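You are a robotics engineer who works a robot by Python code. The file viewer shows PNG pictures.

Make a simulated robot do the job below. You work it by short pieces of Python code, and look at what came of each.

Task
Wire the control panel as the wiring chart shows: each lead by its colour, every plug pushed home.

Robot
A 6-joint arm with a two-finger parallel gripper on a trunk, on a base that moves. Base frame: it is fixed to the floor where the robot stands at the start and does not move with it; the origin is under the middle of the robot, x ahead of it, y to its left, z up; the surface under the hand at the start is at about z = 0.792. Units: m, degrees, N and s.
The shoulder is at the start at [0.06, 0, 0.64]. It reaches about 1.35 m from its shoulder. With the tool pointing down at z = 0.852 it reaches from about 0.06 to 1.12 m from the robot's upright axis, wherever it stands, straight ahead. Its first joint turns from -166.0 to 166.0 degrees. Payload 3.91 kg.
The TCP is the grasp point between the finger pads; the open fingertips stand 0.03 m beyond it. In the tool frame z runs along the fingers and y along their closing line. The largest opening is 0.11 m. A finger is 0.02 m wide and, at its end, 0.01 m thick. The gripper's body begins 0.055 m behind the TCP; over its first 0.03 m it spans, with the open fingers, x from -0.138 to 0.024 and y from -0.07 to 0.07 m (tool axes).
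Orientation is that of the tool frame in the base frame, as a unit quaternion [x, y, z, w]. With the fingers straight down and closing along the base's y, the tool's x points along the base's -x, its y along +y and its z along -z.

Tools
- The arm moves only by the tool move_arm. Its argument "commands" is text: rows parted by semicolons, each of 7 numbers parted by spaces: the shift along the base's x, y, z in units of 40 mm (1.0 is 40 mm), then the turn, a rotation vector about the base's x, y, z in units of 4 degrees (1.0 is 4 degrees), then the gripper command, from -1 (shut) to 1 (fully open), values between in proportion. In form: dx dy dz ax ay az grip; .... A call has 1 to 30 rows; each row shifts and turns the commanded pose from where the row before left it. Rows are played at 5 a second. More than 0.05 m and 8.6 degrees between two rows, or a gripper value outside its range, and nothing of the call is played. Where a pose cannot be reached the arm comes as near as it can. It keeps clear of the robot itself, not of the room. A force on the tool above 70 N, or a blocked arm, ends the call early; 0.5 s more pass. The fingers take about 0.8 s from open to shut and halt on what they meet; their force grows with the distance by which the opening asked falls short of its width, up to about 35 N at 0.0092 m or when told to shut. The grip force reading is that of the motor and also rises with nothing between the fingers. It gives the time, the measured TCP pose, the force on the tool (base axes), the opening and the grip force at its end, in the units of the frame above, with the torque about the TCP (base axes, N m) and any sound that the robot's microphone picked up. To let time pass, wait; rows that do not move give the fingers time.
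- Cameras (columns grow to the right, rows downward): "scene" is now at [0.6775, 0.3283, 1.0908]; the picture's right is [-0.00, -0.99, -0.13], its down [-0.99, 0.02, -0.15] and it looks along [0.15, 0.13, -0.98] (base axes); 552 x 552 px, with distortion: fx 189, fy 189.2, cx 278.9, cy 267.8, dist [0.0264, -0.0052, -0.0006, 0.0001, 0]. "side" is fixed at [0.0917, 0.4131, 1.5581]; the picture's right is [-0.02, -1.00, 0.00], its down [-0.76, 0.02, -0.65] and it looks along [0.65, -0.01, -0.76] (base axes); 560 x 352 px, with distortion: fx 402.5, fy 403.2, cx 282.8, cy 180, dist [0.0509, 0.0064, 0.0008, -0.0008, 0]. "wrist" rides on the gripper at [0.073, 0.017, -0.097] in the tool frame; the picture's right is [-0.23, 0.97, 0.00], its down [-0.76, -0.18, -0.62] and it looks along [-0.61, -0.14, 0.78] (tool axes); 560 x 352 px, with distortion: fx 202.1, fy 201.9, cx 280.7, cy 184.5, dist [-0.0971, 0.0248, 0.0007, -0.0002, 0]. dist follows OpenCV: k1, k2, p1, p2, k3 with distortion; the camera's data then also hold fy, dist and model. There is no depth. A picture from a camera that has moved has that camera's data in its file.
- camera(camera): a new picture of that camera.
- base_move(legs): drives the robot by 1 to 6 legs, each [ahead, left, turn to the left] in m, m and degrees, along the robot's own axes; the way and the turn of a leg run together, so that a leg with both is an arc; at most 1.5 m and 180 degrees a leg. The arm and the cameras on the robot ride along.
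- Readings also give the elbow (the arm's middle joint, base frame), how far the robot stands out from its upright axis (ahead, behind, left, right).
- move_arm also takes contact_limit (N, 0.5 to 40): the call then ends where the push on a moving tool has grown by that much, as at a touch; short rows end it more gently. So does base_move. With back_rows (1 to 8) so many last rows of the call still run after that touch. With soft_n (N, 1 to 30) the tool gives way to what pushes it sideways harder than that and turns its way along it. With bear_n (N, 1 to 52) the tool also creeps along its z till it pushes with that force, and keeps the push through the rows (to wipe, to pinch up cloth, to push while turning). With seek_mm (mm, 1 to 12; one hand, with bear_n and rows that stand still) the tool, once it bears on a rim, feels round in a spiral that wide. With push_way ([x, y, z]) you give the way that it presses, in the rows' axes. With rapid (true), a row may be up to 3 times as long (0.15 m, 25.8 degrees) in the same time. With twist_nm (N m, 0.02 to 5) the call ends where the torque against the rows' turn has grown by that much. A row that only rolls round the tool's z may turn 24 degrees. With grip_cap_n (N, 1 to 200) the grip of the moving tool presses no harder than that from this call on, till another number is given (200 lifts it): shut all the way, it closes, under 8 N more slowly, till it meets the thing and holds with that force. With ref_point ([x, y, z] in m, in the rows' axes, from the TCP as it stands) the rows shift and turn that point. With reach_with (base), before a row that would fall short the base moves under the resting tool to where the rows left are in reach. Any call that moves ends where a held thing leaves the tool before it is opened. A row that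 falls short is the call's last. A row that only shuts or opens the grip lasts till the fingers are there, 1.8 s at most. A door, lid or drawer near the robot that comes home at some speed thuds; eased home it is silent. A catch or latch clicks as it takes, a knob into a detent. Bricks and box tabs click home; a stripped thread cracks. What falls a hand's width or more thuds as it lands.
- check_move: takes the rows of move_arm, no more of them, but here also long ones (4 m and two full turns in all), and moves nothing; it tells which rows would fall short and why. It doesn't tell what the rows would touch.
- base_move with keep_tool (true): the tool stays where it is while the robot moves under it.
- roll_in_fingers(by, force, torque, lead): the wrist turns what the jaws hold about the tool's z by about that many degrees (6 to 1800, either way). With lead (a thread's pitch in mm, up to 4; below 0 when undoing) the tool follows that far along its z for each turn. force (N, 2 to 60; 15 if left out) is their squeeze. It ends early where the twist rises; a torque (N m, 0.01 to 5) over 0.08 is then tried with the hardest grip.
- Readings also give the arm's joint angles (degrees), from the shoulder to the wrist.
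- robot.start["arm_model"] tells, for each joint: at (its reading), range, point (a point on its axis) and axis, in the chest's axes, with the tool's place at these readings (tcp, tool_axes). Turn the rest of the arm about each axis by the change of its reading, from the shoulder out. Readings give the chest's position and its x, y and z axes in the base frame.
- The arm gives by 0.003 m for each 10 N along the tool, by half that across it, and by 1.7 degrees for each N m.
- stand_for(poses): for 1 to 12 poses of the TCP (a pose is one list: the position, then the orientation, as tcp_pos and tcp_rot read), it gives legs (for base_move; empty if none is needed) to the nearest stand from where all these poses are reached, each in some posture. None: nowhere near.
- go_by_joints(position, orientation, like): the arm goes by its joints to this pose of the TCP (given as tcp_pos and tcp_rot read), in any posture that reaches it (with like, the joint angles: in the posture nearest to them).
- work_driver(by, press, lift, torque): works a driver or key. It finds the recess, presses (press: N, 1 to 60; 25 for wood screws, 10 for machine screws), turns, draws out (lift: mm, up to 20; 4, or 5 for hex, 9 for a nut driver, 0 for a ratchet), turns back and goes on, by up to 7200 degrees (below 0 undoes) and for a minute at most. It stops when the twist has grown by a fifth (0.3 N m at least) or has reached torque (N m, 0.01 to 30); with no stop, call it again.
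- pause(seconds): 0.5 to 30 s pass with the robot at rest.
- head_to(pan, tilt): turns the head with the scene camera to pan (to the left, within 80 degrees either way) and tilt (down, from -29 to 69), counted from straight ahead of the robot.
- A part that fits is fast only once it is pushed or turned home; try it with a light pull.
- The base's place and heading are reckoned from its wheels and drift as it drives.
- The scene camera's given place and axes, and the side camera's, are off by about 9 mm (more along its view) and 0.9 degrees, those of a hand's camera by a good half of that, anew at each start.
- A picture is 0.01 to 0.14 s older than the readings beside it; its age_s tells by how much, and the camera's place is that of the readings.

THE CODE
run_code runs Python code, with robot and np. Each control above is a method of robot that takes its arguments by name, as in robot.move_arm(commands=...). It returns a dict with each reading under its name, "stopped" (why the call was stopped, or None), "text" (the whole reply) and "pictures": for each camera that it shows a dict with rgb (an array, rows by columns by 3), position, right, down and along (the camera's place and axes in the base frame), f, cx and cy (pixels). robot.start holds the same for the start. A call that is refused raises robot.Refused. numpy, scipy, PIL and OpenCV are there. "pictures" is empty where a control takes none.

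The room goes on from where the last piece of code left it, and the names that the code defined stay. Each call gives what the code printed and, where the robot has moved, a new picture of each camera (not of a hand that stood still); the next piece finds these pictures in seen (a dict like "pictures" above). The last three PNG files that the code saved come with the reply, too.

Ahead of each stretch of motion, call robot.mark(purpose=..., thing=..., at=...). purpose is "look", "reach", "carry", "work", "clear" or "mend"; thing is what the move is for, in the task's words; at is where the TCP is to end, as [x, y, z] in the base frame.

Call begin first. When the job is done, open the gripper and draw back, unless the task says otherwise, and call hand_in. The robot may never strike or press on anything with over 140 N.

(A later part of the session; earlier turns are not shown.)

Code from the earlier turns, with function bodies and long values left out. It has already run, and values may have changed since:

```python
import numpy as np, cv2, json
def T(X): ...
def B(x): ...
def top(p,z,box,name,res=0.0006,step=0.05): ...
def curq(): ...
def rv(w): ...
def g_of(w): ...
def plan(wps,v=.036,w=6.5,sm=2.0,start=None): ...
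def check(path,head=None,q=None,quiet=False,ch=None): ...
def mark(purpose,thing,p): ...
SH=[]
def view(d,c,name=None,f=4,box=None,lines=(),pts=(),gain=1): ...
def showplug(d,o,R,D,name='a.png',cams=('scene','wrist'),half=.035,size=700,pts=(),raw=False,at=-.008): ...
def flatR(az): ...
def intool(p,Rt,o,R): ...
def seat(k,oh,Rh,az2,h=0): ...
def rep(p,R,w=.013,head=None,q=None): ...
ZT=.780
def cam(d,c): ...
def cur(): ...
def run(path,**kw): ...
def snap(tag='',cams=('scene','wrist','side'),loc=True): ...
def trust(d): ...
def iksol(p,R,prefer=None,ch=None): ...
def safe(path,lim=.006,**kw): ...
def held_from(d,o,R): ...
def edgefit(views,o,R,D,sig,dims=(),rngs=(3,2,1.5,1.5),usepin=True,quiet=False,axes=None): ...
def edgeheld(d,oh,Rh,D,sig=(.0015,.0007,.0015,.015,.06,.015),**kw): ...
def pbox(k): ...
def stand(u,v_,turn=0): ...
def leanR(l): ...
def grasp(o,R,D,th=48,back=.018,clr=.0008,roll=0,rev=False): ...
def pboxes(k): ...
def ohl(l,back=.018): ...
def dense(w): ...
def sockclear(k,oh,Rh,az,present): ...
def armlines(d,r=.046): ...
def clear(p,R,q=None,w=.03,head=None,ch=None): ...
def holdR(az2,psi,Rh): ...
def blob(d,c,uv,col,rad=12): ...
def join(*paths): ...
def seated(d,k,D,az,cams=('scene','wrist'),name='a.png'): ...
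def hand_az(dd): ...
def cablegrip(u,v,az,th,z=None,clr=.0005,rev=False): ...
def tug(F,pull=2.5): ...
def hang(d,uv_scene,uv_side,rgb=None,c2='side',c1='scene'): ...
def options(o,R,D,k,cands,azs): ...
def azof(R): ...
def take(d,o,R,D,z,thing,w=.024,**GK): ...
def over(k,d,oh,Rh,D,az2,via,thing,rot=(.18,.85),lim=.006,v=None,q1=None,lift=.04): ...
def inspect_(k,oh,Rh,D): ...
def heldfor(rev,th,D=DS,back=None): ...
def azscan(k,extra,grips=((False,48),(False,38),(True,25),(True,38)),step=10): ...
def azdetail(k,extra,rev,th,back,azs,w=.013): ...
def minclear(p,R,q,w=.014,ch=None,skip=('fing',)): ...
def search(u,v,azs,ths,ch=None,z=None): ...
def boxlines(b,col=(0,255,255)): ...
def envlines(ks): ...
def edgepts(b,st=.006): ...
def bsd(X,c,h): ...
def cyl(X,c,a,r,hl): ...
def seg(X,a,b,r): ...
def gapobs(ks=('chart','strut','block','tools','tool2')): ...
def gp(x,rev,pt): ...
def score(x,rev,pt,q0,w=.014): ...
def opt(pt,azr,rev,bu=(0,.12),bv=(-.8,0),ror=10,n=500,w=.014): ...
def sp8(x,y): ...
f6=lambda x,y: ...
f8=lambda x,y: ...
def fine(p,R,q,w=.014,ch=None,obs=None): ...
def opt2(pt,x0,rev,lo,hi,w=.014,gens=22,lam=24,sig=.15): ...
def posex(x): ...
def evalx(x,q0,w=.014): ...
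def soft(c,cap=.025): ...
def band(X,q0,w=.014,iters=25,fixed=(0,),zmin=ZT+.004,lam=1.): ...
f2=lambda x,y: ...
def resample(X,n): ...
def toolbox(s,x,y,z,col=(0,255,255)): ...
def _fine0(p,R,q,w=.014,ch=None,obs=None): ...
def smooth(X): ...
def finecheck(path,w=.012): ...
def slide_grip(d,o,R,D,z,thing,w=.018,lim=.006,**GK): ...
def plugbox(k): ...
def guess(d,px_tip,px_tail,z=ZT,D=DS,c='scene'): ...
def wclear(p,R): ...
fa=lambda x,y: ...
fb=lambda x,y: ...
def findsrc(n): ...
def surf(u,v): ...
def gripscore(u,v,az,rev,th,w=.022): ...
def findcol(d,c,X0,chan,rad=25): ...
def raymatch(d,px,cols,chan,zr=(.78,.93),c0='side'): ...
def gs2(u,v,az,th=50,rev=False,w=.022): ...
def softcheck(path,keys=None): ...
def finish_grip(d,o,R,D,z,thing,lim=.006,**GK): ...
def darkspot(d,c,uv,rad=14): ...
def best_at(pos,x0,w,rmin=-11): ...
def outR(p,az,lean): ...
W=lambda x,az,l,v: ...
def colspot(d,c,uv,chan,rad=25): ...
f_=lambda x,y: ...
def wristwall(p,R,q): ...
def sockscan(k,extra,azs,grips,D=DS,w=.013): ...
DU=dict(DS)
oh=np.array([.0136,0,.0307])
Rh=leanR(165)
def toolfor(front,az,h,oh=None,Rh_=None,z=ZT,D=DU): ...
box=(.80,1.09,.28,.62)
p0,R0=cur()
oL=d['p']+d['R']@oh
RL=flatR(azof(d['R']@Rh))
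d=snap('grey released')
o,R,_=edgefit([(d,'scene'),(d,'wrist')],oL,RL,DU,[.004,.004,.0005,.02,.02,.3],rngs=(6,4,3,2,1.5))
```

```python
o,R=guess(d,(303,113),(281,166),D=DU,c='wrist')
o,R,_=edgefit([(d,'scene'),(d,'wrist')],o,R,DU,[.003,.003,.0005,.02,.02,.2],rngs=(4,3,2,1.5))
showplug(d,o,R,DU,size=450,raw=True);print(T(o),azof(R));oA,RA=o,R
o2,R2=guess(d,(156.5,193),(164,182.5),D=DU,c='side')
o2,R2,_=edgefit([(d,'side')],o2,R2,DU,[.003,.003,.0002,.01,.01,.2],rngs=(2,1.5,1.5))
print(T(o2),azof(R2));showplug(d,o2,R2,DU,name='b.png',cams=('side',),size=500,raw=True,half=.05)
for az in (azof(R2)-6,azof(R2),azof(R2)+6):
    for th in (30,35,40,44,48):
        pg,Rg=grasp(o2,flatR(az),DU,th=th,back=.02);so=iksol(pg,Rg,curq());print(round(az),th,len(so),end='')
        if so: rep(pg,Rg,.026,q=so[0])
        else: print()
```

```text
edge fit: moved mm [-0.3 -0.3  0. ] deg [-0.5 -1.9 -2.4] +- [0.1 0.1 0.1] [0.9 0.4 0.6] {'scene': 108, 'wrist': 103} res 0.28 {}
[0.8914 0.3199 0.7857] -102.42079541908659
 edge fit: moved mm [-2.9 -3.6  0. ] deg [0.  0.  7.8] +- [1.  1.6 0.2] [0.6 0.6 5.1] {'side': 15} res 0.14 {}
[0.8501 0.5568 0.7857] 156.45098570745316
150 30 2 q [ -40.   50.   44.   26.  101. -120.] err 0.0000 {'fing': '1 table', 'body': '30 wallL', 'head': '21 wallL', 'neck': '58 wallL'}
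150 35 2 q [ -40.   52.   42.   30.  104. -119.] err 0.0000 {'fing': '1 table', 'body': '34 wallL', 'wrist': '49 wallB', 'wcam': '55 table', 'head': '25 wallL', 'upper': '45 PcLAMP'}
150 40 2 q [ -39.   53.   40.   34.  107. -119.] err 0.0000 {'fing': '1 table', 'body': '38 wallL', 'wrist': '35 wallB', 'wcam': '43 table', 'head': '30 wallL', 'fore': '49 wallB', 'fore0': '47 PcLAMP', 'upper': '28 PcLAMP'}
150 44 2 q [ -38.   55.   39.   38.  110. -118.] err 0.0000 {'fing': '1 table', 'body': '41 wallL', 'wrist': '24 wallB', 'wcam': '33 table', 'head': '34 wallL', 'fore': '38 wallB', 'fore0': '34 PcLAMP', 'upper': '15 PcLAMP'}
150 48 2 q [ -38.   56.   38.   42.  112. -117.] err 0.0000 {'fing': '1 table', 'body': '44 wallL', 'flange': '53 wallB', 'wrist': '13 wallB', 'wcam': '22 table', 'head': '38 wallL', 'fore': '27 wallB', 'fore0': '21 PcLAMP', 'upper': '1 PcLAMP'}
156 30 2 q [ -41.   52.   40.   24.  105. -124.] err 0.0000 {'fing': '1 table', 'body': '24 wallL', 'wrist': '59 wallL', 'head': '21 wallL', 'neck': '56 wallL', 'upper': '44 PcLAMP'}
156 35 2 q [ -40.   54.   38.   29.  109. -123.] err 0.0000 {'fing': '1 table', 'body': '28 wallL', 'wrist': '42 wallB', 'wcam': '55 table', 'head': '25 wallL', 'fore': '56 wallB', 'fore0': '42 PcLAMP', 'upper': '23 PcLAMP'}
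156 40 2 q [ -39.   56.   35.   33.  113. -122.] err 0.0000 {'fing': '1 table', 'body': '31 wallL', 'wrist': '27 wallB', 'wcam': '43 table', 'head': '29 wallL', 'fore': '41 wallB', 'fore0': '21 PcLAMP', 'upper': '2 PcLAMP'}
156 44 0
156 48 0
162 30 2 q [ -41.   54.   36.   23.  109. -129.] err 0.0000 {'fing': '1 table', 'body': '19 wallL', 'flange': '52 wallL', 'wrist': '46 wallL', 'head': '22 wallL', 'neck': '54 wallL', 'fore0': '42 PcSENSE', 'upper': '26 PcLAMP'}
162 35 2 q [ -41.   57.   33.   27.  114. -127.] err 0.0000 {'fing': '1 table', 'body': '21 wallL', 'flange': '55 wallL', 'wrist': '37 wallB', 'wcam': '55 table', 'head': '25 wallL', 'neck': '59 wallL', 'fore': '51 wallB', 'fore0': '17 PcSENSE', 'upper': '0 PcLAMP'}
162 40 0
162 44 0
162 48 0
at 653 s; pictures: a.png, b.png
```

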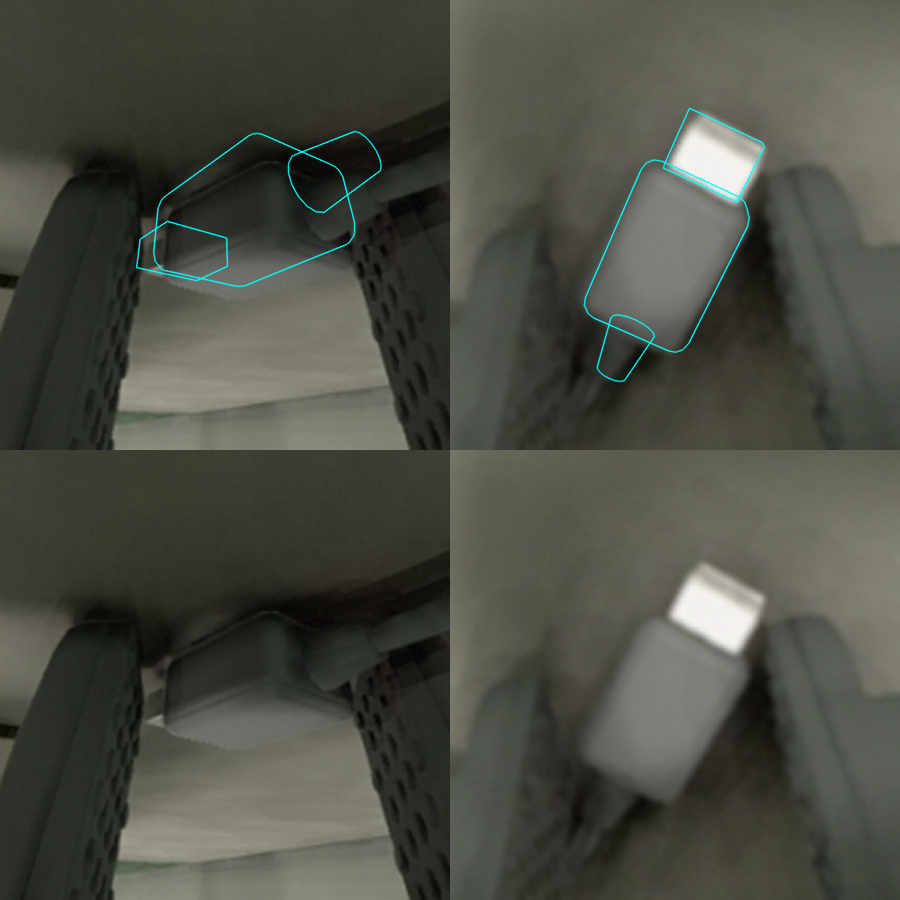

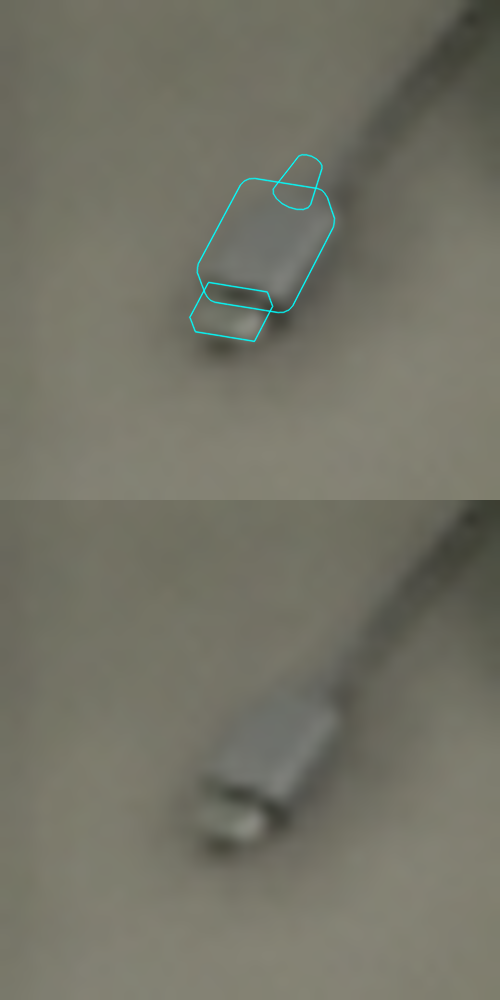

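```python
def hold_of(th,back,rev=False,D=DU):
    Rp=flatR(0);op=B([.9,.4,ZT+D['H']/2]);pg,Rg=grasp(op,Rp,D,th=th,back=back,rev=rev);return intool(pg,Rg,op,Rp)
for az2 in (0,180):
  for th in (36,40,42,44,46,48,52):
    for back in (.02,):
        oh_,Rh_=hold_of(th,back);ps,Rs=seat('CAMERA',oh_,Rh_,az2);so=iksol(ps,Rs,curq());print(az2,th,back,len(so),end='')
        if so: rep(ps,Rs,.018,q=so[0])
        else: print({k:'%.0f %s'%(x*1000,n) for k,(x,n) in clear(ps,Rs,None,.018).items() if x<.06})
top(cam(d,'side'),ZT+.008,(.80,1.0,.42,.62),'t1.png',res=.00025,step=.02);
```

```text
0 36 0.02 0{'fing': '4 cam', 'body': '2 PBASE', 'flange': '49 PBASE', 'head': '4 baseb', 'neck': '54 table'}
0 40 0.02 2 q [-42.  31.  79.  25. 113.  32.] err 0.0000 {'fing': '5 cam', 'body': '8 PBASE', 'flange': '54 PBASE', 'head': '6 baseb'}
0 42 0.02 2 q [-42.  30.  80.  24. 112.  32.] err 0.0000 {'fing': '5 cam', 'body': '11 PBASE', 'flange': '56 PBASE', 'head': '6 baseb'}
0 44 0.02 2 q [-43.  30.  80.  24. 110.  31.] err 0.0000 {'fing': '5 cam', 'body': '14 PBASE', 'flange': '59 PBASE', 'head': '8 baseb'}
0 46 0.02 2 q [-43.  29.  80.  23. 109.  31.] err 0.0000 {'fing': '6 cam', 'body': '17 PBASE', 'head': '11 baseb'}
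0 48 0.02 2 q [-43.  28.  81.  22. 107.  31.] err 0.0000 {'fing': '6 cam', 'body': '20 PBASE', 'head': '14 baseb'}
0 52 0.02 2 q [-43.  27.  81.  20. 104.  31.] err 0.0000 {'fing': '8 cam', 'body': '26 PBASE', 'head': '16 PBASE'}
180 36 0.02 2 q [-61.   5. 118. -72.  41. -79.] err 0.0000 {'fing': '4 cam', 'body': '2 PSENSOR', 'flange': '40 PSENSOR', 'head': '-10 sensor', 'neck': '57 sensor'}
180 40 0.02 2 q [-61.   5. 116. -64.  40. -86.] err 0.0000 {'fing': '5 cam', 'body': '8 PSENSOR', 'flange': '44 PSENSOR', 'head': '-4 sensor'}
180 42 0.02 2 q [-60.   5. 115. -60.  40. -90.] err 0.0000 {'fing': '5 cam', 'body': '11 PSENSOR', 'flange': '47 PSENSOR', 'head': '-0 sensor'}
180 44 0.02 2 q [-60.   5. 115. -56.  41. -93.] err 0.0000 {'fing': '5 cam', 'body': '14 PSENSOR', 'flange': '49 PSENSOR', 'head': '4 sensor'}
180 46 0.02 2 q [-60.   6. 114. -52.  41. -97.] err 0.0000 {'fing': '6 cam', 'body': '17 PSENSOR', 'flange': '52 PSENSOR', 'head': '8 sensor'}
180 48 0.02 2 q [ -59.    6.  113.  -49.   41. -100.] err 0.0000 {'fing': '6 cam', 'body': '20 PSENSOR', 'flange': '55 PSENSOR', 'head': '12 sensor'}
180 52 0.02 2 q [ -58.    6.  111.  -42.   43. -107.] err 0.0000 {'fing': '8 cam', 'body': '26 PSENSOR', 'head': '12 PSENSOR'}
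at 653 s; pictures: t1.png
```

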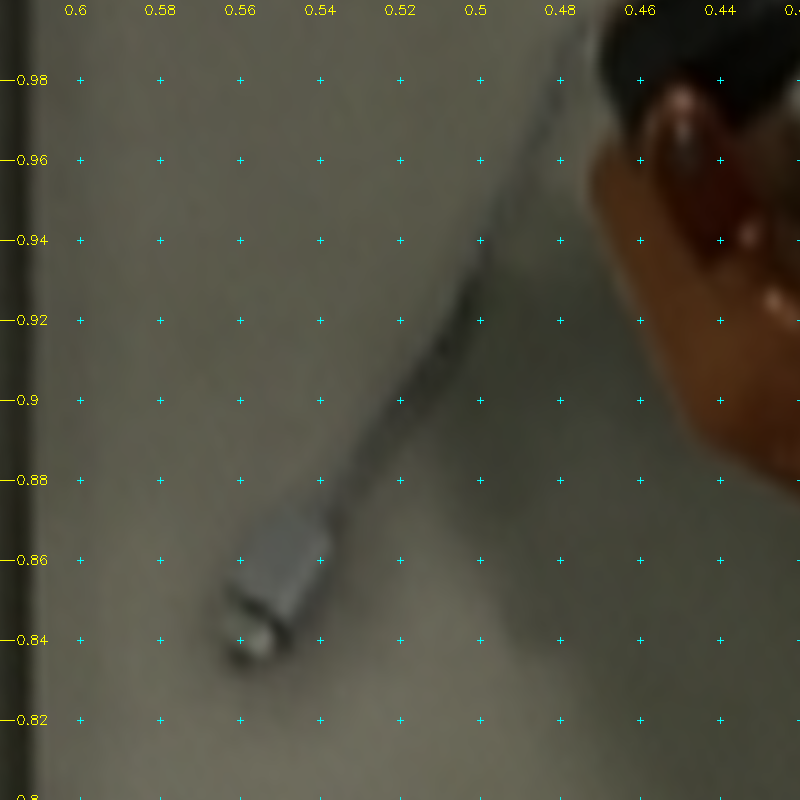

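```python
from scipy.optimize import minimize
from scipy.interpolate import splprep,splev
# chain from plug 1's front to plug 2's front
c0=np.array([[.9218,.4864],[.95,.4825],[1.0,.476],[1.035,.4685],[1.055,.473],[1.064,.489],[1.056,.506],[1.03,.5145],[.99,.5175],[.95,.521],[.9256,.5244]])
tck,_=splprep(c0.T,s=2e-6);cc=np.array(splev(np.linspace(0,1,400),tck)).T;sl=np.r_[0,np.cumsum(np.linalg.norm(np.diff(cc,axis=0),axis=1))];print(sl[-1])
N=22;nd=np.c_[np.interp(np.linspace(0,sl[-1],N+1),sl,cc[:,0]),np.interp(np.linspace(0,sl[-1],N+1),sl,cc[:,1])]
nd=np.r_[[[.8872,.49]],nd,[[.891,.528]]];LS=np.linalg.norm(np.diff(nd,axis=0),axis=1);A0=np.unwrap(np.arctan2(*np.diff(nd,axis=0).T[::-1]));X0=np.r_[nd[0],A0];ds=sl[-1]/N
def nodes(x):return x[:2]+np.r_[[[0,0]],np.cumsum(LS[:,None]*np.c_[np.cos(x[2:]),np.sin(x[2:])],0)]
def step2(x,P,held=None):
    EI,mp,rest=P;fr=np.r_[mp*.6,mp*.4,np.full(N-1,ds),mp*.4,mp*.6];k0=np.diff(A0)*rest;n0=nodes(x);x=x.copy();i0=0
    if held is not None:x[:2]=held[0];x[2]=np.radians(held[1]-180);i0=3
    sc=np.r_[.05,.05,np.ones(len(LS))]
    def f(y):
        xx=x.copy();xx[i0:]=y*sc[i0:];n=nodes(xx);dn=n-n0;l=np.sqrt((dn**2).sum(1)+2e-4**2);kk=np.diff(xx[2:])-k0
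        E=.5*EI/ds*(kk**2).sum()+(fr*l).sum();G=fr[:,None]*dn/l[:,None]
        wv=np.maximum(n[:,1]-.615,0);wu=np.maximum(n[:,0]-1.082,0);E+=50*((wv**2).sum()+(wu**2).sum());G[:,1]+=100*wv;G[:,0]+=100*wu
        S=np.cumsum(G[::-1],0)[::-1];g=np.zeros_like(xx);g[:2]=S[0];g[2:]=LS*(-np.sin(xx[2:])*S[1:,0]+np.cos(xx[2:])*S[1:,1]);g[3:]+=EI/ds*kk;g[2:-1]-=EI/ds*kk
        return E*1e3,g[i0:]*sc[i0:]*1e3
    x[i0:]=minimize(f,x[i0:]/sc[i0:],jac=True,method='BFGS',options=dict(maxiter=300,gtol=1e-3)).x*sc[i0:];return x
def drag(x,P,way):
    a=np.r_[x[:2],np.degrees(x[2])+180]
    for b in way:
        b=np.array(b,float);n=int(np.ceil(max(np.linalg.norm((b-a)[:2])/.008,abs(b[2]-a[2])/8)))
        for k in range(1,n+1):c=a+(b-a)*k/n;x=step2(x,P,(c[:2],c[2]))
        a=b
    return x
def ends(x):
    n=nodes(x);return 'p1 %s az %.0f | p2 %s az %.0f | apex u %.3f'%(np.round(n[0],3),np.degrees(x[2])+180,np.round(n[-1],3),np.degrees(x[-1]),n[:,0].max())
W1=[(.88,.49,180),(.858,.468,215),(.856,.42,255),(.876,.372,285),(.898,.324,294),(.9,.32,294)]
import time
RES={}
for rest in (1,0):
  for EI in (1e-4,3e-4,1e-3):
    for mp in (.08,.25):
        t0=time.time();P=(EI,mp,rest);x=drag(X0,P,W1);x2=x
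        for _ in range(4):x2=step2(x2,P)
        RES[P]=(x,x2);print(P,ends(x),'| k1 %.0f'%(np.degrees(x[2]-x[6])),'|| free:',ends(x2),round(time.time()-t0,1))
```

```text
0.30596835205914047
(0.0001, 0.08, 1) p1 [0.9  0.32] az 294 | p2 [0.888 0.527] az 186 | apex u 1.005 | k1 58 || free: p1 [0.897 0.318] az 282 | p2 [0.888 0.527] az 188 | apex u 1.004 0.8
(0.0001, 0.25, 1) p1 [0.9  0.32] az 294 | p2 [0.89  0.528] az 178 | apex u 1.007 | k1 58 || free: p1 [0.9  0.32] az 290 | p2 [0.89  0.527] az 180 | apex u 1.006 0.9
(0.0003, 0.08, 1) p1 [0.9  0.32] az 294 | p2 [0.869 0.551] az 171 | apex u 0.995 | k1 59 || free: p1 [0.881 0.318] az 263 | p2 [0.868 0.554] az 166 | apex u 0.997 0.8
(0.0003, 0.25, 1) p1 [0.9  0.32] az 294 | p2 [0.888 0.528] az 189 | apex u 1.004 | k1 61 || free: p1 [0.899 0.32 ] az 282 | p2 [0.887 0.528] az 188 | apex u 1.006 0.8
(0.001, 0.08, 1) p1 [0.9  0.32] az 294 | p2 [0.81  0.576] az 148 | apex u 0.960 | k1 45 || free: p1 [0.861 0.326] az 249 | p2 [0.81  0.576] az 145 | apex u 0.963 0.7
(0.001, 0.25, 1) p1 [0.9  0.32] az 294 | p2 [0.845 0.558] az 156 | apex u 0.985 | k1 58 || free: p1 [0.875 0.32 ] az 250 | p2 [0.845 0.559] az 150 | apex u 0.993 0.8
(0.0001, 0.08, 0) p1 [0.9  0.32] az 294 | p2 [0.892 0.526] az 188 | apex u 1.008 | k1 59 || free: p1 [0.895 0.317] az 282 | p2 [0.892 0.526] az 190 | apex u 1.007 0.8
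(0.0001, 0.25, 0) p1 [0.9  0.32] az 294 | p2 [0.891 0.527] az 179 | apex u 1.009 | k1 59 || free: p1 [0.9  0.32] az 291 | p2 [0.891 0.527] az 181 | apex u 1.009 0.9
(0.0003, 0.08, 0) p1 [0.9  0.32] az 294 | p2 [0.891 0.548] az 192 | apex u 0.998 | k1 56 || free: p1 [0.882 0.315] az 266 | p2 [0.89  0.552] az 189 | apex u 0.998 0.8
(0.0003, 0.25, 0) p1 [0.9  0.32] az 294 | p2 [0.892 0.527] az 200 | apex u 1.002 | k1 59 || free: p1 [0.897 0.318] az 285 | p2 [0.892 0.527] az 201 | apex u 1.002 0.8
(0.001, 0.08, 0) p1 [0.9  0.32] az 294 | p2 [0.944 0.618] az 146 | apex u 1.004 | k1 47 || free: p1 [0.859 0.313] az 237 | p2 [0.944 0.618] az 140 | apex u 1.002 0.7
(0.001, 0.25, 0) p1 [0.9  0.32] az 294 | p2 [0.876 0.597] az 170 | apex u 0.975 | k1 49 || free: p1 [0.88  0.311] az 249 | p2 [0.876 0.601] az 165 | apex u 0.978 0.8
at 653 s; pictures: none, as the robot has not moved
```

```python
for fr,az in [((.892,.32),-100),((.885,.32),-105),((.878,.32),-110),((.872,.322),-115),((.865,.325),-120),((.855,.33),-130)]:
    for th in (40,44,48):
        pg,Rg=grasp(B([*fr,ZT+DU['H']/2]),flatR(az),DU,th=th,back=.02);so=iksol(pg,Rg,curq());print(fr,az,th,len(so),end='')
        if so: rep(pg,Rg,.026,q=so[0])
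        else: print()
d=snap('grey released 2');print(d['t'])
o,R,_=edgefit([(d,'wrist')],oA,flatR(azof(RA)-4),DU,[.003,.003,.0005,.02,.02,.2],rngs=(3,2,1.5))
showplug(d,o,R,DU,size=450,raw=True);print(T(o),azof(R))
```

```text
(0.892, 0.32) -100 40 2 q [-41.  44.  57. -31. 104. 129.] err 0.0000 {'fing': '1 table', 'body': '57 table', 'wcam': '43 table'}
(0.892, 0.32) -100 44 2 q [-42.  45.  56. -34. 107. 129.] err 0.0000 {'fing': '1 table', 'body': '52 table', 'wcam': '33 table'}
(0.892, 0.32) -100 48 2 q [-42.  46.  55. -37. 110. 128.] err 0.0000 {'fing': '1 table', 'body': '47 table', 'wrist': '59 wallL', 'wcam': '22 table'}
(0.885, 0.32) -105 40 2 q [-41.  45.  56. -29. 107. 133.] err 0.0000 {'fing': '1 table', 'body': '57 table', 'wcam': '43 table'}
(0.885, 0.32) -105 44 2 q [-41.  46.  55. -32. 110. 132.] err 0.0000 {'fing': '1 table', 'body': '52 table', 'wcam': '33 table'}
(0.885, 0.32) -105 48 2 q [-42.  47.  54. -35. 113. 132.] err 0.0000 {'fing': '1 table', 'body': '47 table', 'wcam': '22 table'}
(0.878, 0.32) -110 40 2 q [-40.  45.  55. -27. 110. 137.] err 0.0000 {'fing': '1 table', 'body': '57 table', 'wcam': '43 table'}
(0.878, 0.32) -110 44 2 q [-41.  47.  54. -29. 113. 136.] err 0.0000 {'fing': '1 table', 'body': '52 table', 'wcam': '33 table'}
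(0.878, 0.32) -110 48 0
(0.872, 0.322) -115 40 2 q [-40.  46.  54. -24. 112. 141.] err 0.0000 {'fing': '1 table', 'body': '57 table', 'wcam': '43 table'}
(0.872, 0.322) -115 44 0
(0.872, 0.322) -115 48 0
(0.865, 0.325) -120 40 2 q [-40.  46.  54. -22. 114. 145.] err 0.0000 {'fing': '1 table', 'body': '57 table', 'wcam': '43 table'}
(0.865, 0.325) -120 44 0
(0.865, 0.325) -120 48 0
(0.855, 0.33) -130 40 0
(0.855, 0.33) -130 44 0
(0.855, 0.33) -130 48 0
snap 149 grey released 2
Traceback (most recent call last):
  File "code277", line 6, in <module>
    d=snap('grey released 2');print(d['t'])
  File "code35", line 3, in toolcam
    def toolcam(d,t): return rig(d,'scene',CALT.get(ckey(d,'scene'),CALT['scene']),np.zeros(3),np.eye(3),t)
                             ~~~^^^^^^^^^^^^^^^^^^^^^^^^^^^^^^^^^^^^^^^^^^^^^^^^^^^^^^^^^^^^^^^^^^^^^^^^^^^
TypeError: 'numpy.ndarray' object is not callable
at 653 s; pictures: none, as the robot has not moved
```

```python
print(findsrc('rig'))
import types,dis
G=globals();mine=['c0','tck','cc','sl','N','nd','LS','A0','X0','ds','nodes','step2','drag','ends','W1','RES','P','x','x2','fr','t0','rest','EI','mp','way','wps','box','ims','oL','RL','oA','RA','hold_of','toolfor','a','b','so','pg','Rg','ps','Rs','th','az','az2','back','op','Rp','i','n','s','im','c']
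def gl(code):
    s={i.argval for i in dis.get_instructions(code) if i.opname in('LOAD_GLOBAL','LOAD_NAME')}
    for c_ in code.co_consts:
        if isinstance(c_,types.CodeType):s|=gl(c_)
    return s
for k_,f_ in list(G.items()):
    if isinstance(f_,types.FunctionType) and f_.__globals__ is G and k_ not in mine:
        u_=gl(f_.__code__)&set(mine)
        if u_:print(k_,u_)
```

```text
(34, "def rig(d,c,cal,p=None,R=None,t=None):\n    if c=='side':return cc(d[c],cal)\n    p=d['p'] if p is None else p;R=d['R'] if R is None else R;o,Rc=nominal(d,c)\n    if c=='scene':o=o+(d.get('t',0) if t is None else t)\n    q=dict(d[c]);q['position']=p+R@o;q['right'],q['down'],q['along']=(R@Rc).T;return cc(q,cal)\n")
rig {'cc'}
pnp {'cc'}
at 653 s; pictures: none, as the robot has not moved
```

```python
s_=findsrc('cc');print(s_)
if s_: exec(s_[1])
for nm in ['nodes','drag','ends','step2','hold_of','toolfor']:
    for k_,f_ in list(G.items()):
        if isinstance(f_,types.FunctionType) and f_.__globals__ is G and nm in gl(f_.__code__):print(nm,'used by',k_)
print(type(cc),len(SH))
```

```text
(12, "def cc(p,d):\n    q=dict(p);R=Rof(p);q['position']=p['position']+R@d[:3];R=R@rv(d[3:6]);q['right'],q['down'],q['along']=R.T\n    q['cx']=p['cx']+d[6]*200;q['cy']=p['cy']+d[7]*200;q['f']=p['f']*(1+d[8]);q['fy']=p['fy']*(1+d[8]);return q\n")
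nodes used by step2
nodes used by ends
step2 used by drag
<class 'function'> 150
at 653 s; pictures: none, as the robot has not moved
```

```python
SH.pop()
d=snap('grey released 2');print(d['t'])
d['t']=SH[147]['t'].copy()
o,R,_=edgefit([(d,'wrist'),(d,'scene')],oA,flatR(azof(RA)-4),DU,[.003,.003,.0005,.02,.02,.2],rngs=(3,2,1.5))
showplug(d,o,R,DU,size=450,raw=True);print(T(o),azof(R))
view(d,'scene','b.png',4,(200,230,552,430),gain=1.8);
```

```text
snap 149 grey released 2
 t [ 2.38 -0.86  2.32 -2.88] n 183 res 0.22
 no rings
 est-cmd (table) mm [ 0.1  0.1 -0. ] deg [0.01 0.07 0.44]
[ 0.0016 -0.0006  0.0021]
 edge fit: moved mm [ 0.1 -0.5  0.8] deg [ 0.4 -0.1 -0.5] +- [0.1 0.1 0.1] [0.6 0.3 0.4] {'wrist': 105, 'scene': 140} res 0.23 {}
[0.891  0.32   0.7865] -106.875909778999
at 653 s; pictures: a.png, b.png
```

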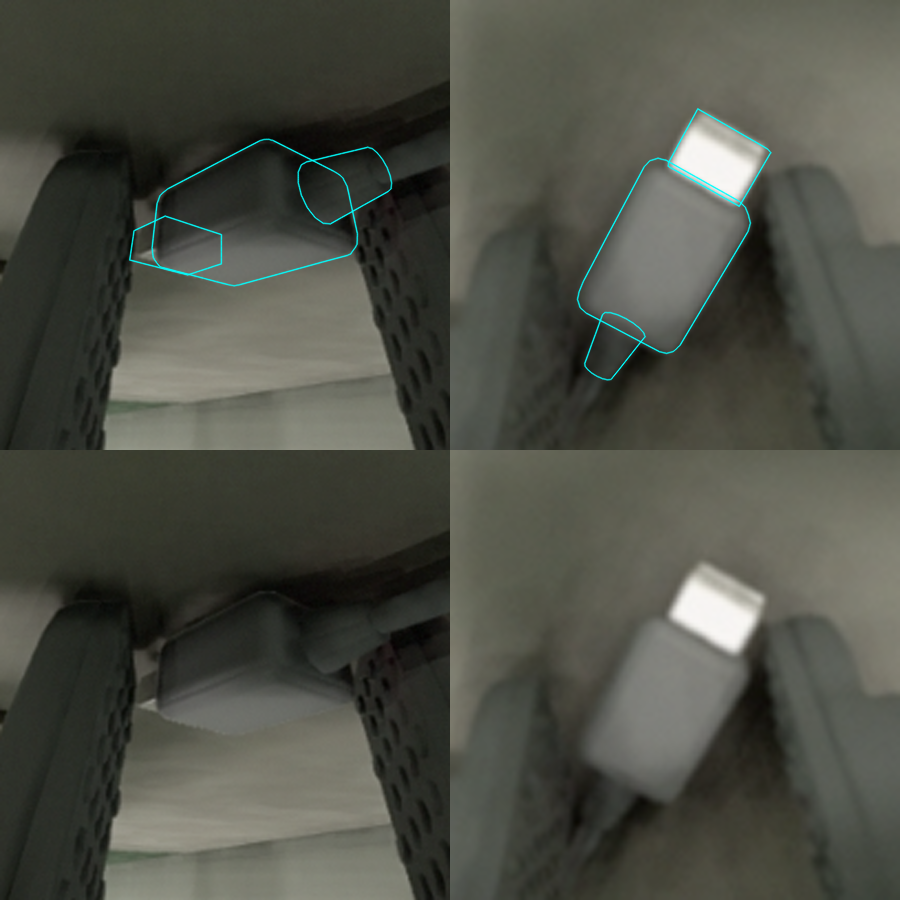

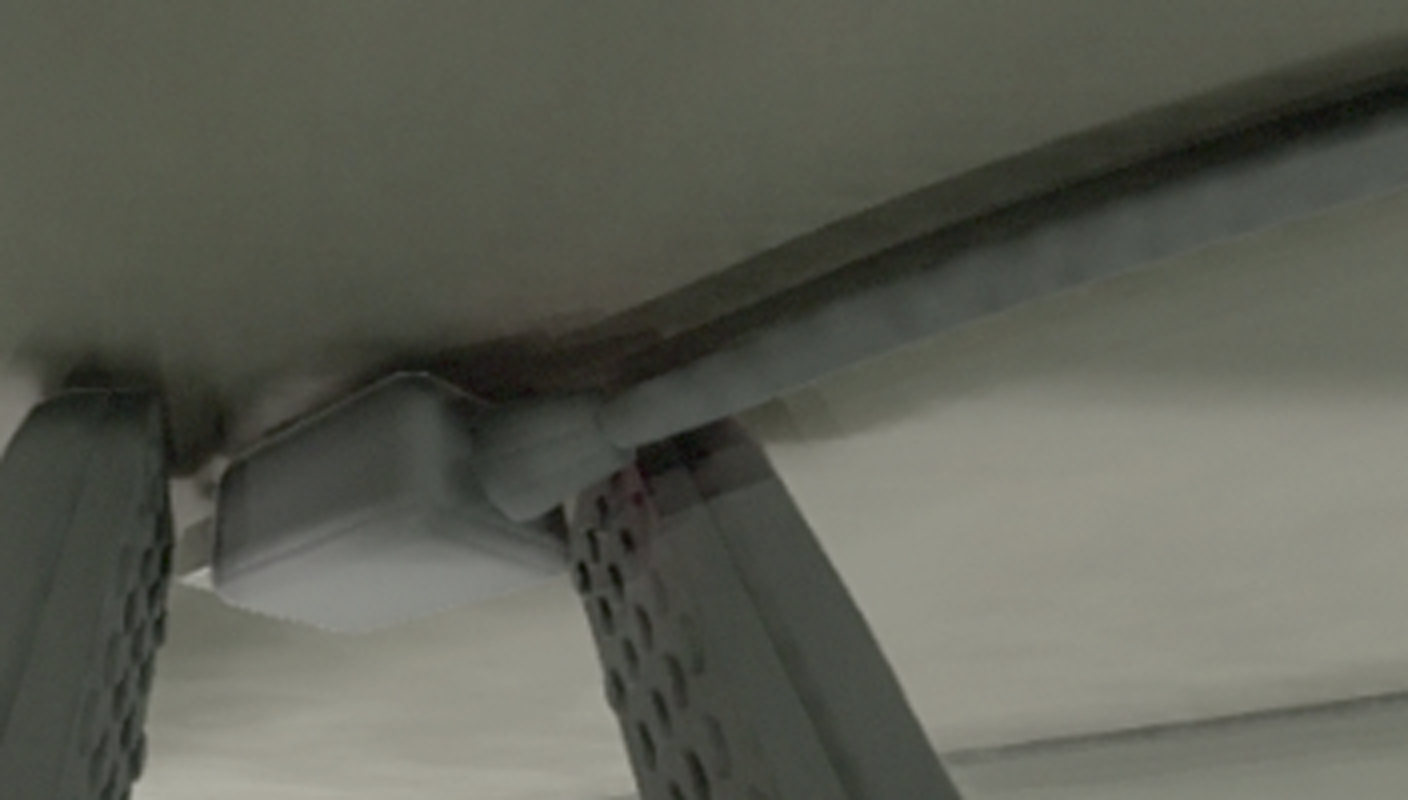

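```python
PS=[(1e-3,.25,1),(1.3e-3,.3,1),(.8e-3,.2,1)]
XS=[drag(drag(X0,P_,W1),P_,[(.891,.32,253)]) for P_ in PS]
def relax(x,P_,f=1):
    for _ in range(4):x=step2(x,(P_[0]*f,)+P_[1:])
    return x
cands={'none':[],
 'a':[(.93,.32,300),(.95,.32,335)],
 'b':[(.92,.31,300),(.96,.31,335),(.94,.31,290)],
 'c':[(.93,.305,290),(.97,.305,300)],
 'd':[(.93,.305,290),(.98,.305,320),(.96,.305,285)],
 'e':[(.90,.30,290),(.92,.30,340),(.91,.30,290)],
 'f':[(.85,.32,240),(.82,.32,240)],
 'g':[(.93,.30,290),(1.0,.29,320),(.97,.30,285)],
 'h':[(.93,.305,290),(.99,.305,340),(.95,.31,290)],
 }
for k_,w_ in cands.items():
    for P_,x_ in zip(PS,XS):
        y_=drag(x_,P_,w_);print(k_,ends(relax(y_,P_)),'|| creep',ends(relax(y_,P_,2)))
```

```text
none p1 [0.89 0.32] az 251 | p2 [0.845 0.559] az 148 | apex u 1.000 || creep p1 [0.886 0.323] az 243 | p2 [0.845 0.559] az 146 | apex u 1.001
none p1 [0.89 0.32] az 251 | p2 [0.837 0.559] az 148 | apex u 0.994 || creep p1 [0.887 0.322] az 245 | p2 [0.837 0.559] az 146 | apex u 0.995
none p1 [0.89 0.32] az 252 | p2 [0.849 0.56 ] az 148 | apex u 1.001 || creep p1 [0.886 0.323] az 243 | p2 [0.849 0.56 ] az 146 | apex u 1.003
a p1 [0.916 0.3  ] az 265 | p2 [0.845 0.56 ] az 144 | apex u 0.997 || creep p1 [0.908 0.308] az 252 | p2 [0.845 0.559] az 142 | apex u 1.001
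a p1 [0.916 0.3  ] az 265 | p2 [0.836 0.56 ] az 144 | apex u 0.991 || creep p1 [0.909 0.311] az 254 | p2 [0.836 0.559] az 144 | apex u 0.996
a p1 [0.916 0.3  ] az 266 | p2 [0.848 0.56 ] az 145 | apex u 0.999 || creep p1 [0.907 0.307] az 252 | p2 [0.848 0.56 ] az 142 | apex u 1.002
b p1 [0.927 0.308] az 268 | p2 [0.844 0.56 ] az 141 | apex u 1.001 || creep p1 [0.92  0.309] az 256 | p2 [0.844 0.56 ] az 141 | apex u 1.003
b p1 [0.927 0.308] az 268 | p2 [0.836 0.56 ] az 141 | apex u 0.995 || creep p1 [0.921 0.309] az 258 | p2 [0.836 0.559] az 142 | apex u 0.997
b p1 [0.928 0.308] az 270 | p2 [0.848 0.561] az 141 | apex u 1.003 || creep p1 [0.919 0.309] az 256 | p2 [0.848 0.561] az 141 | apex u 1.005
c p1 [0.959 0.301] az 279 | p2 [0.845 0.559] az 145 | apex u 1.005 || creep p1 [0.95  0.302] az 267 | p2 [0.845 0.559] az 144 | apex u 1.008
c p1 [0.959 0.301] az 279 | p2 [0.836 0.559] az 145 | apex u 0.999 || creep p1 [0.951 0.304] az 268 | p2 [0.837 0.559] az 145 | apex u 1.002
c p1 [0.959 0.301] az 281 | p2 [0.849 0.56 ] az 145 | apex u 1.007 || creep p1 [0.95  0.301] az 267 | p2 [0.849 0.56 ] az 144 | apex u 1.010
d p1 [0.956 0.304] az 278 | p2 [0.845 0.559] az 144 | apex u 1.006 || creep p1 [0.948 0.304] az 266 | p2 [0.845 0.559] az 144 | apex u 1.008
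d p1 [0.956 0.304] az 278 | p2 [0.836 0.56 ] az 143 | apex u 1.000 || creep p1 [0.949 0.305] az 268 | p2 [0.836 0.559] az 144 | apex u 1.002
d p1 [0.957 0.304] az 279 | p2 [0.848 0.56 ] az 144 | apex u 1.008 || creep p1 [0.948 0.304] az 265 | p2 [0.848 0.56 ] az 144 | apex u 1.010
e p1 [0.893 0.298] az 261 | p2 [0.844 0.561] az 129 | apex u 0.986 || creep p1 [0.886 0.3  ] az 249 | p2 [0.844 0.56 ] az 131 | apex u 0.988
e p1 [0.893 0.298] az 261 | p2 [0.835 0.561] az 130 | apex u 0.981 || creep p1 [0.887 0.3  ] az 251 | p2 [0.834 0.559] az 134 | apex u 0.983
e p1 [0.894 0.298] az 263 | p2 [0.848 0.562] az 129 | apex u 0.987 || creep p1 [0.885 0.3  ] az 249 | p2 [0.848 0.562] az 130 | apex u 0.990
f p1 [0.818 0.321] az 234 | p2 [0.845 0.56 ] az 136 | apex u 0.966 || creep p1 [0.814 0.327] az 225 | p2 [0.845 0.56 ] az 131 | apex u 0.967
f p1 [0.818 0.322] az 234 | p2 [0.837 0.56 ] az 136 | apex u 0.963 || creep p1 [0.815 0.326] az 226 | p2 [0.837 0.56 ] az 132 | apex u 0.964
f p1 [0.818 0.322] az 233 | p2 [0.849 0.561] az 137 | apex u 0.967 || creep p1 [0.814 0.327] az 225 | p2 [0.849 0.561] az 131 | apex u 0.968
g p1 [0.968 0.3  ] az 282 | p2 [0.845 0.559] az 140 | apex u 1.006 || creep p1 [0.961 0.299] az 271 | p2 [0.845 0.559] az 141 | apex u 1.008
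g p1 [0.968 0.3  ] az 282 | p2 [0.837 0.559] az 139 | apex u 1.000 || creep p1 [0.962 0.3  ] az 273 | p2 [0.836 0.558] az 141 | apex u 1.002
g p1 [0.968 0.3  ] az 282 | p2 [0.849 0.56 ] az 140 | apex u 1.008 || creep p1 [0.961 0.299] az 271 | p2 [0.849 0.56 ] az 140 | apex u 1.010
h p1 [0.94  0.308] az 272 | p2 [0.845 0.56 ] az 140 | apex u 1.003 || creep p1 [0.932 0.309] az 260 | p2 [0.844 0.559] az 141 | apex u 1.006
h p1 [0.94  0.308] az 272 | p2 [0.836 0.559] az 140 | apex u 0.998 || creep p1 [0.933 0.309] az 262 | p2 [0.835 0.558] az 143 | apex u 1.000
h p1 [0.94  0.308] az 273 | p2 [0.848 0.561] az 140 | apex u 1.006 || creep p1 [0.932 0.309] az 259 | p2 [0.848 0.56 ] az 141 | apex u 1.008
at 653 s; pictures: none, as the robot has not moved
```

```python
q_=curq()
for u_ in (.90,.93,.96,.99):
  for v_ in (.30,.32):
    row=[]
    for az_ in (-50,-60,-70,-80,-90,-100,-110):
        pg,Rg=grasp(B([u_,v_,ZT+DU['H']/2]),flatR(az_),DU,th=48,back=.02);so=iksol(pg,Rg,q_)
        if not so:row.append('  --  ');continue
        cl=clear(pg,Rg,so[0],.026);m=min((x_,k_) for k_,(x_,n_) in cl.items() if k_ not in('fing','wcam'));row.append('%3.0f/%2.0f%s'%(so[0][4],m[0]*1000,m[1][:2]))
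    print(u_,v_,row)
```

```text
0.9 0.3 [' 68/29he', ' 77/37he', ' 85/44he', ' 93/47bo', '101/47bo', '109/47bo', '  --  ']
0.9 0.32 [' 70/47he', ' 78/47bo', ' 86/47bo', ' 95/47bo', '103/47bo', '110/47bo', '  --  ']
0.93 0.3 [' 69/47bo', ' 77/47bo', ' 86/47bo', ' 94/47bo', '103/47bo', '111/47bo', '  --  ']
0.93 0.32 [' 70/47bo', ' 79/47bo', ' 87/47bo', ' 96/47bo', '104/47bo', '112/47bo', '  --  ']
0.96 0.3 [' 69/47bo', ' 78/47bo', ' 87/47bo', ' 96/47bo', '104/47bo', '113/21up', '  --  ']
0.96 0.32 [' 70/47bo', ' 79/47bo', ' 88/47bo', ' 97/47bo', '106/47bo', '  --  ', '  --  ']
0.99 0.3 [' 69/47bo', ' 79/47bo', ' 88/47bo', ' 97/47bo', '107/23up', '  --  ', '  --  ']
0.99 0.32 [' 71/47bo', ' 80/47bo', ' 89/47bo', ' 99/47bo', '109/ 8up', '  --  ', '  --  ']
at 653 s; pictures: none, as the robot has not moved
```

```python
for w_ in ([(.93,.30,290),(.975,.295,305)],[(.93,.30,295),(.98,.295,315),(.975,.295,290)]):
    for P_,x_ in zip(PS[:2],XS):
        y_=drag(x_,P_,w_);print(ends(relax(y_,P_)),'|| creep',ends(relax(y_,P_,2)))
trust(d);oc=o.copy();oc[2]=ZT+DU['H']/2
# keep the grip point where it lies, turn the hand most of the way
gp=oc-.016*R[:,0];Rc=flatR(-102);oc=gp+.016*Rc[:,0]
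pg,Rg=grasp(oc,Rc,DU,th=15,back=.023,rev=True,clr=.001)
path=plan([(pg,Rg,g_of(.032),.01)],w=7,sm=1.5)
if safe(path):
    mark('mend','first grey plug',pg)
    r=run(path+[(pg,Rg,-1),(pg,Rg,-1)])
    d=snap('grey regripped');print(d['t'],d['w'])
    oh,Rh=held_from(d,oc,Rc);o2,R2=edgeheld(d,oh,Rh,DU,sig=(.003,.0005,.0005,.01,.02,.03),rngs=(4,3,2,1.5));showplug(d,d['p']+d['R']@o2,d['R']@R2,DU,size=450,raw=True)
```

```text
p1 [0.963 0.29 ] az 283 | p2 [0.845 0.56 ] az 144 | apex u 1.000 || creep p1 [0.954 0.294] az 269 | p2 [0.845 0.559] az 142 | apex u 1.005
p1 [0.963 0.291] az 283 | p2 [0.837 0.56 ] az 143 | apex u 0.995 || creep p1 [0.955 0.296] az 271 | p2 [0.837 0.559] az 142 | apex u 1.000
p1 [0.973 0.294] az 286 | p2 [0.845 0.56 ] az 141 | apex u 1.003 || creep p1 [0.965 0.294] az 273 | p2 [0.845 0.559] az 141 | apex u 1.007
p1 [0.973 0.294] az 285 | p2 [0.837 0.56 ] az 141 | apex u 0.997 || creep p1 [0.965 0.296] az 274 | p2 [0.837 0.559] az 141 | apex u 1.001
7 rows; ikerr 0.0000 q end [-37.  37.  65. -12.  87. -51.] max dq [0. 1. 1. 1. 2. 6.] | J5 [77. 87.]
  clear: {'fing': '0 table@0', 'body': '46 chart@0', 'wcam': '23 chart@6', 'head': '47 table@0', 'fore': '43 chart@6'}
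t 655.1 tcpT [0.8966 0.34   0.8122] F(T) [-0.2  0.5  0.3] tq [-0.01, 0.02, 0.0] w 0.0167 gf 35.2 stop: None
    mean force: [0.15, -0.1, -0.4]
snap 150 grey regripped
 t [-1.87  0.52  1.01 -0.01] n 189 res 0.25
 no rings
 est-cmd (table) mm [-0.3 -0.9 -0.4] deg [-0.08 -0.32 -0.11]
[-0.0026  0.0008  0.0008] 0.0167
 held [12.7  0.  30.8] lean 165.0
 edge fit: moved mm [ 0.7 -0.1  0.7] deg [-0.5 -0.5 -0. ] +- [0.1 0.1 0. ] [0.3 0.3 0.4] {'scene': 60, 'wrist': 60} res 0.10 {}
 in hand [13.6  0.1 30.3] lean 165.4 side 0.0 roll -0.5 tip [22.3  0.1 32.5]
at 655 s; pictures: scene, wrist, side, a.png
```

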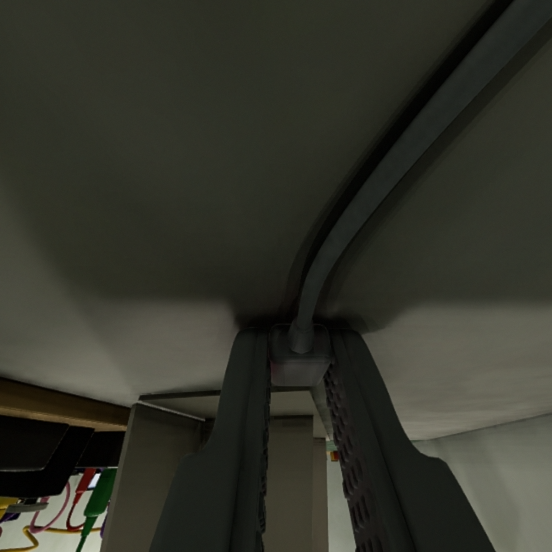

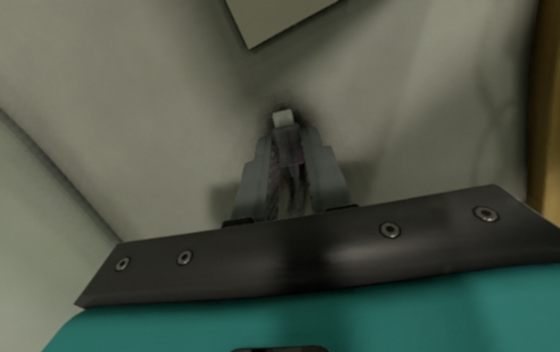

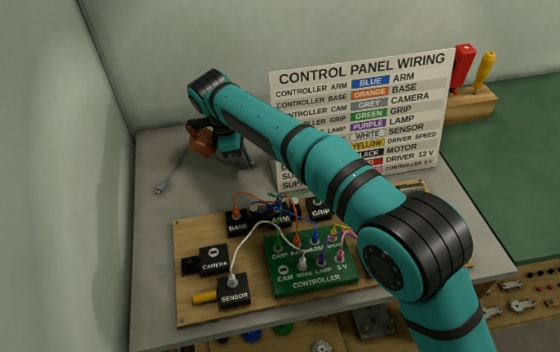

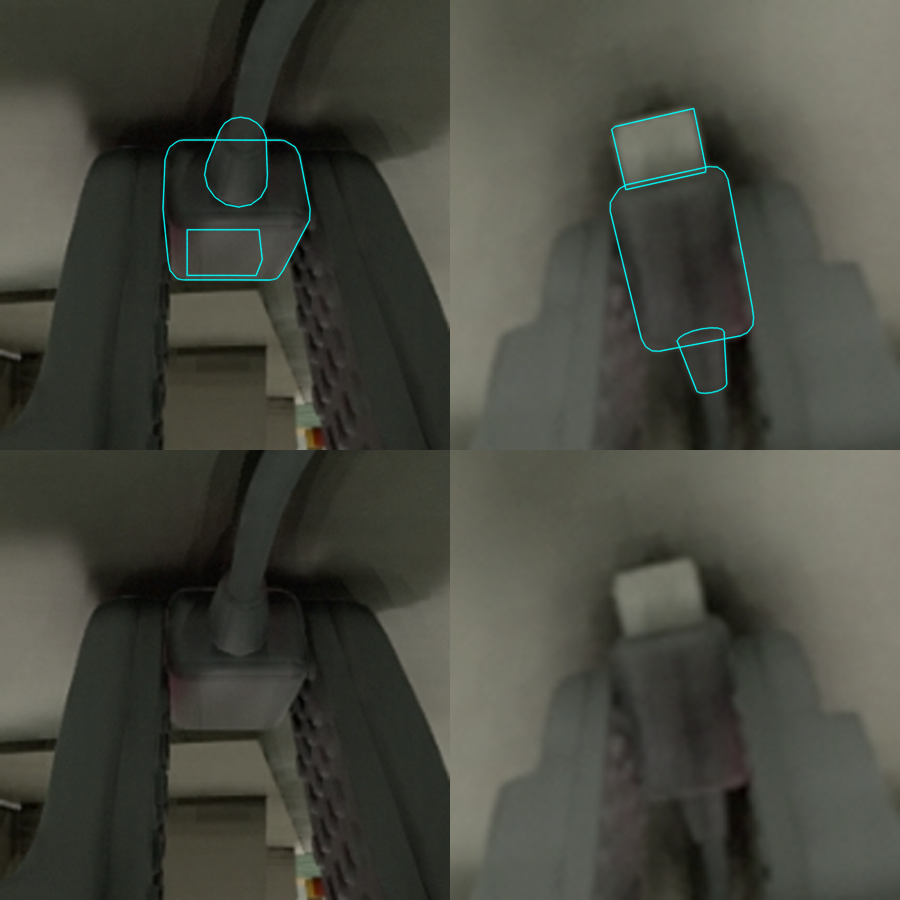

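```python
oh=np.array([.0136,0,.0306]);Rh=leanR(165);trust(d)
cands={
 'A':[(.93,.305,290),(.98,.29,315),(.975,.29,290)],
 'B':[(.93,.305,290),(.98,.28,310),(1.0,.26,320),(.975,.29,280)],
 'C':[(.93,.305,290),(.975,.28,315),(1.0,.26,340),(.97,.29,280)],
 'D':[(.93,.305,290),(.96,.28,315),(.97,.26,340),(.955,.29,280)],
 'E':[(.93,.305,290),(.96,.28,300),(.975,.265,305)],
 'F':[(.93,.305,290),(.97,.28,300),(.985,.275,300)],
 }
for k_,w_ in cands.items():
    P_,x_=PS[0],XS[0]
    y_=drag(x_,P_,w_);print(k_,ends(relax(y_,P_)),'|| creep',ends(relax(y_,P_,4)))
    wps=[toolfor(w[:2],w[2],.004,oh,Rh)+(-1,.02) for w in w_];check(plan(wps,w=7.,sm=2.))
print(ends(relax(XS[0],PS[0],4)))
for u_,v_ in [(.94,.27),(.96,.27),(.96,.285),(.975,.285)]:
    row=[]
    for az_ in (-60,-70,-80,-90,-100,-105):
        pg,Rg=grasp(B([u_,v_,ZT+DU['H']/2]),flatR(az_),DU,th=48,back=.02);so=iksol(pg,Rg,q_)
        if not so:row.append('  --  ');continue
        cl=clear(pg,Rg,so[0],.026);m=min((x_,k_) for k_,(x_,n_) in cl.items() if k_ not in('fing','wcam'));row.append('%3.0f/%2.0f%s'%(so[0][4],m[0]*1000,m[1][:2]))
    print(u_,v_,row)
```

```text
A p1 [0.973 0.29 ] az 286 | p2 [0.845 0.56 ] az 140 | apex u 1.001 || creep p1 [0.939 0.308] az 254 | p2 [0.844 0.537] az 153 | apex u 1.017
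14 rows; ikerr 0.0000 q end [-34.  40.  60. -15.  81. -85.] max dq [1. 1. 2. 1. 2. 7.] | J5 [73. 86.]
  clear: {'fing': '1 table@0', 'body': '50 chart@5', 'wrist': '40 chart@8', 'wcam': '23 chart@0', 'head': '47 table@0', 'fore': '-2 chart@9'}
B p1 [0.975 0.29 ] az 279 | p2 [0.847 0.556] az 130 | apex u 1.005 || creep p1 [0.95  0.303] az 257 | p2 [0.841 0.525] az 156 | apex u 1.019
17 rows; ikerr 0.0000 q end [-34.  42.  57. -15.  85. -76.] max dq [1. 1. 1. 1. 2. 8.] | J5 [72. 86.]
  clear: {'fing': '1 table@0', 'body': '49 chart@5', 'wrist': '31 chart@9', 'wcam': '23 chart@0', 'head': '47 table@0', 'fore': '-30 chart@10'}
C p1 [0.969 0.29 ] az 279 | p2 [0.845 0.552] az 129 | apex u 1.003 || creep p1 [0.947 0.302] az 257 | p2 [0.838 0.522] az 157 | apex u 1.016
23 rows; ikerr 0.0000 q end [-34.  41.  58. -15.  84. -76.] max dq [1. 1. 1. 1. 2. 8.] | J5 [66. 86.]
  clear: {'fing': '1 table@0', 'body': '48 chart@5', 'flange': '44 chart@11', 'wrist': '11 chart@12', 'wcam': '23 chart@0', 'head': '36 chart@12', 'neck': '45 chart@12', 'fore': '-47 chart@12'}
D p1 [0.954 0.29 ] az 278 | p2 [0.843 0.555] az 127 | apex u 0.996 || creep p1 [0.93  0.302] az 254 | p2 [0.835 0.527] az 154 | apex u 1.009
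23 rows; ikerr 0.0000 q end [-34.  39.  61. -15.  83. -75.] max dq [1. 1. 2. 1. 2. 8.] | J5 [64. 86.]
  clear: {'fing': '1 table@0', 'body': '36 chart@9', 'flange': '18 chart@12', 'wrist': '-14 chart@12', 'wcam': '23 chart@0', 'head': '16 chart@12', 'neck': '32 chart@12', 'fore': '-38 chart@12'}
E p1 [0.968 0.263] az 290 | p2 [0.846 0.559] az 133 | apex u 0.985 || creep p1 [0.925 0.293] az 251 | p2 [0.843 0.528] az 149 | apex u 1.012
10 rows; ikerr 0.0000 q end [ -32.   37.   66.  -15.   74. -100.] max dq [1. 0. 0. 1. 2. 6.] | J5 [74. 86.]
  clear: {'fing': '1 table@0', 'body': '49 chart@5', 'wrist': '30 chart@9', 'wcam': '23 chart@0', 'head': '47 table@0', 'fore': '-20 chart@9'}
F p1 [0.981 0.274] az 291 | p2 [0.846 0.559] az 139 | apex u 0.994 || creep p1 [0.938 0.301] az 254 | p2 [0.845 0.531] az 152 | apex u 1.017
10 rows; ikerr 0.0000 q end [-33.  39.  62. -15.  77. -95.] max dq [1. 1. 2. 1. 2. 7.] | J5 [77. 86.]
  clear: {'fing': '1 table@0', 'body': '50 chart@5', 'wrist': '45 chart@7', 'wcam': '23 chart@0', 'head': '47 table@0', 'fore': '-13 chart@9'}
p1 [0.879 0.331] az 235 | p2 [0.845 0.558] az 145 | apex u 1.003
0.94 0.27 [' 76/47bo', ' 84/47bo', ' 93/47bo', '101/47bo', '109/47bo', '113/38wr']
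0.96 0.27 [' 76/47bo', ' 85/47bo', ' 93/47bo', '102/47bo', '111/34wr', '115/18wr']
0.96 0.285 [' 77/47bo', ' 86/47bo', ' 94/47bo', '103/47bo', '112/32up', '  --  ']
0.975 0.285 [' 77/47bo', ' 86/47bo', ' 95/47bo', '104/47bo', '113/ 8up', '  --  ']
at 655 s; pictures: none, as the robot has not moved
```

```python
def toolfor2(w,h,pit):
    Rp=flatR(w[2]);Rp=rv(-Rp[:,1]*np.radians(pit))@Rp;Rt=Rp@Rh.T
    return B([w[0],w[1],ZT+DU['H']/2+h+.03*np.sin(np.radians(pit))])-Rt@oh,Rt
for w_,pit in [([(.93,.305,288),(.975,.288,303),(.99,.278,310),(.972,.298,284)],[6,12,12,0]),
               ([(.93,.305,288),(.975,.285,300),(.985,.27,305),(.968,.295,282)],[6,13,14,0]),
               ([(.93,.305,288),(.98,.29,305),(1.0,.285,315),(.972,.298,284)],[6,12,13,0])]:
    y_=drag(XS[0],PS[0],w_);print(ends(relax(y_,PS[0])),'|| creep',ends(relax(y_,PS[0],2.5)))
    wps=[toolfor2(w,h_,p_)+(-1,.02) for w,p_,h_ in zip(w_,pit,[.004,.006,.006,.0003])];path=plan(wps,w=7.,sm=1.5);check(path)
```

```text
p1 [0.971 0.298] az 282 | p2 [0.845 0.559] az 138 | apex u 1.006 || creep p1 [0.962 0.298] az 269 | p2 [0.845 0.557] az 141 | apex u 1.009
14 rows; ikerr 0.0000 q end [-34.  41.  58. -15.  83. -79.] max dq [1. 1. 2. 3. 3. 6.] | J5 [72. 86.]
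  clear: {'fing': '0 table@13', 'wcam': '24 chart@0', 'head': '37 table@7', 'fore': '9 chart@13'}
p1 [0.967 0.295] az 280 | p2 [0.846 0.559] az 136 | apex u 1.004 || creep p1 [0.959 0.296] az 269 | p2 [0.844 0.556] az 140 | apex u 1.008
13 rows; ikerr 0.0000 q end [-34.  41.  59. -15.  83. -77.] max dq [1. 1. 2. 4. 3. 6.] | J5 [74. 86.]
  clear: {'fing': '0 table@12', 'wcam': '24 chart@0', 'head': '35 table@7', 'fore': '8 chart@12'}
p1 [0.971 0.298] az 281 | p2 [0.845 0.559] az 140 | apex u 1.006 || creep p1 [0.962 0.299] az 269 | p2 [0.845 0.558] az 141 | apex u 1.009
15 rows; ikerr 0.0000 q end [-34.  41.  58. -15.  83. -79.] max dq [1. 1. 2. 3. 3. 6.] | J5 [70. 86.]
  clear: {'fing': '0 table@14', 'wcam': '24 chart@0', 'head': '36 table@8', 'fore': '9 chart@14'}
at 655 s; pictures: none, as the robot has not moved
```

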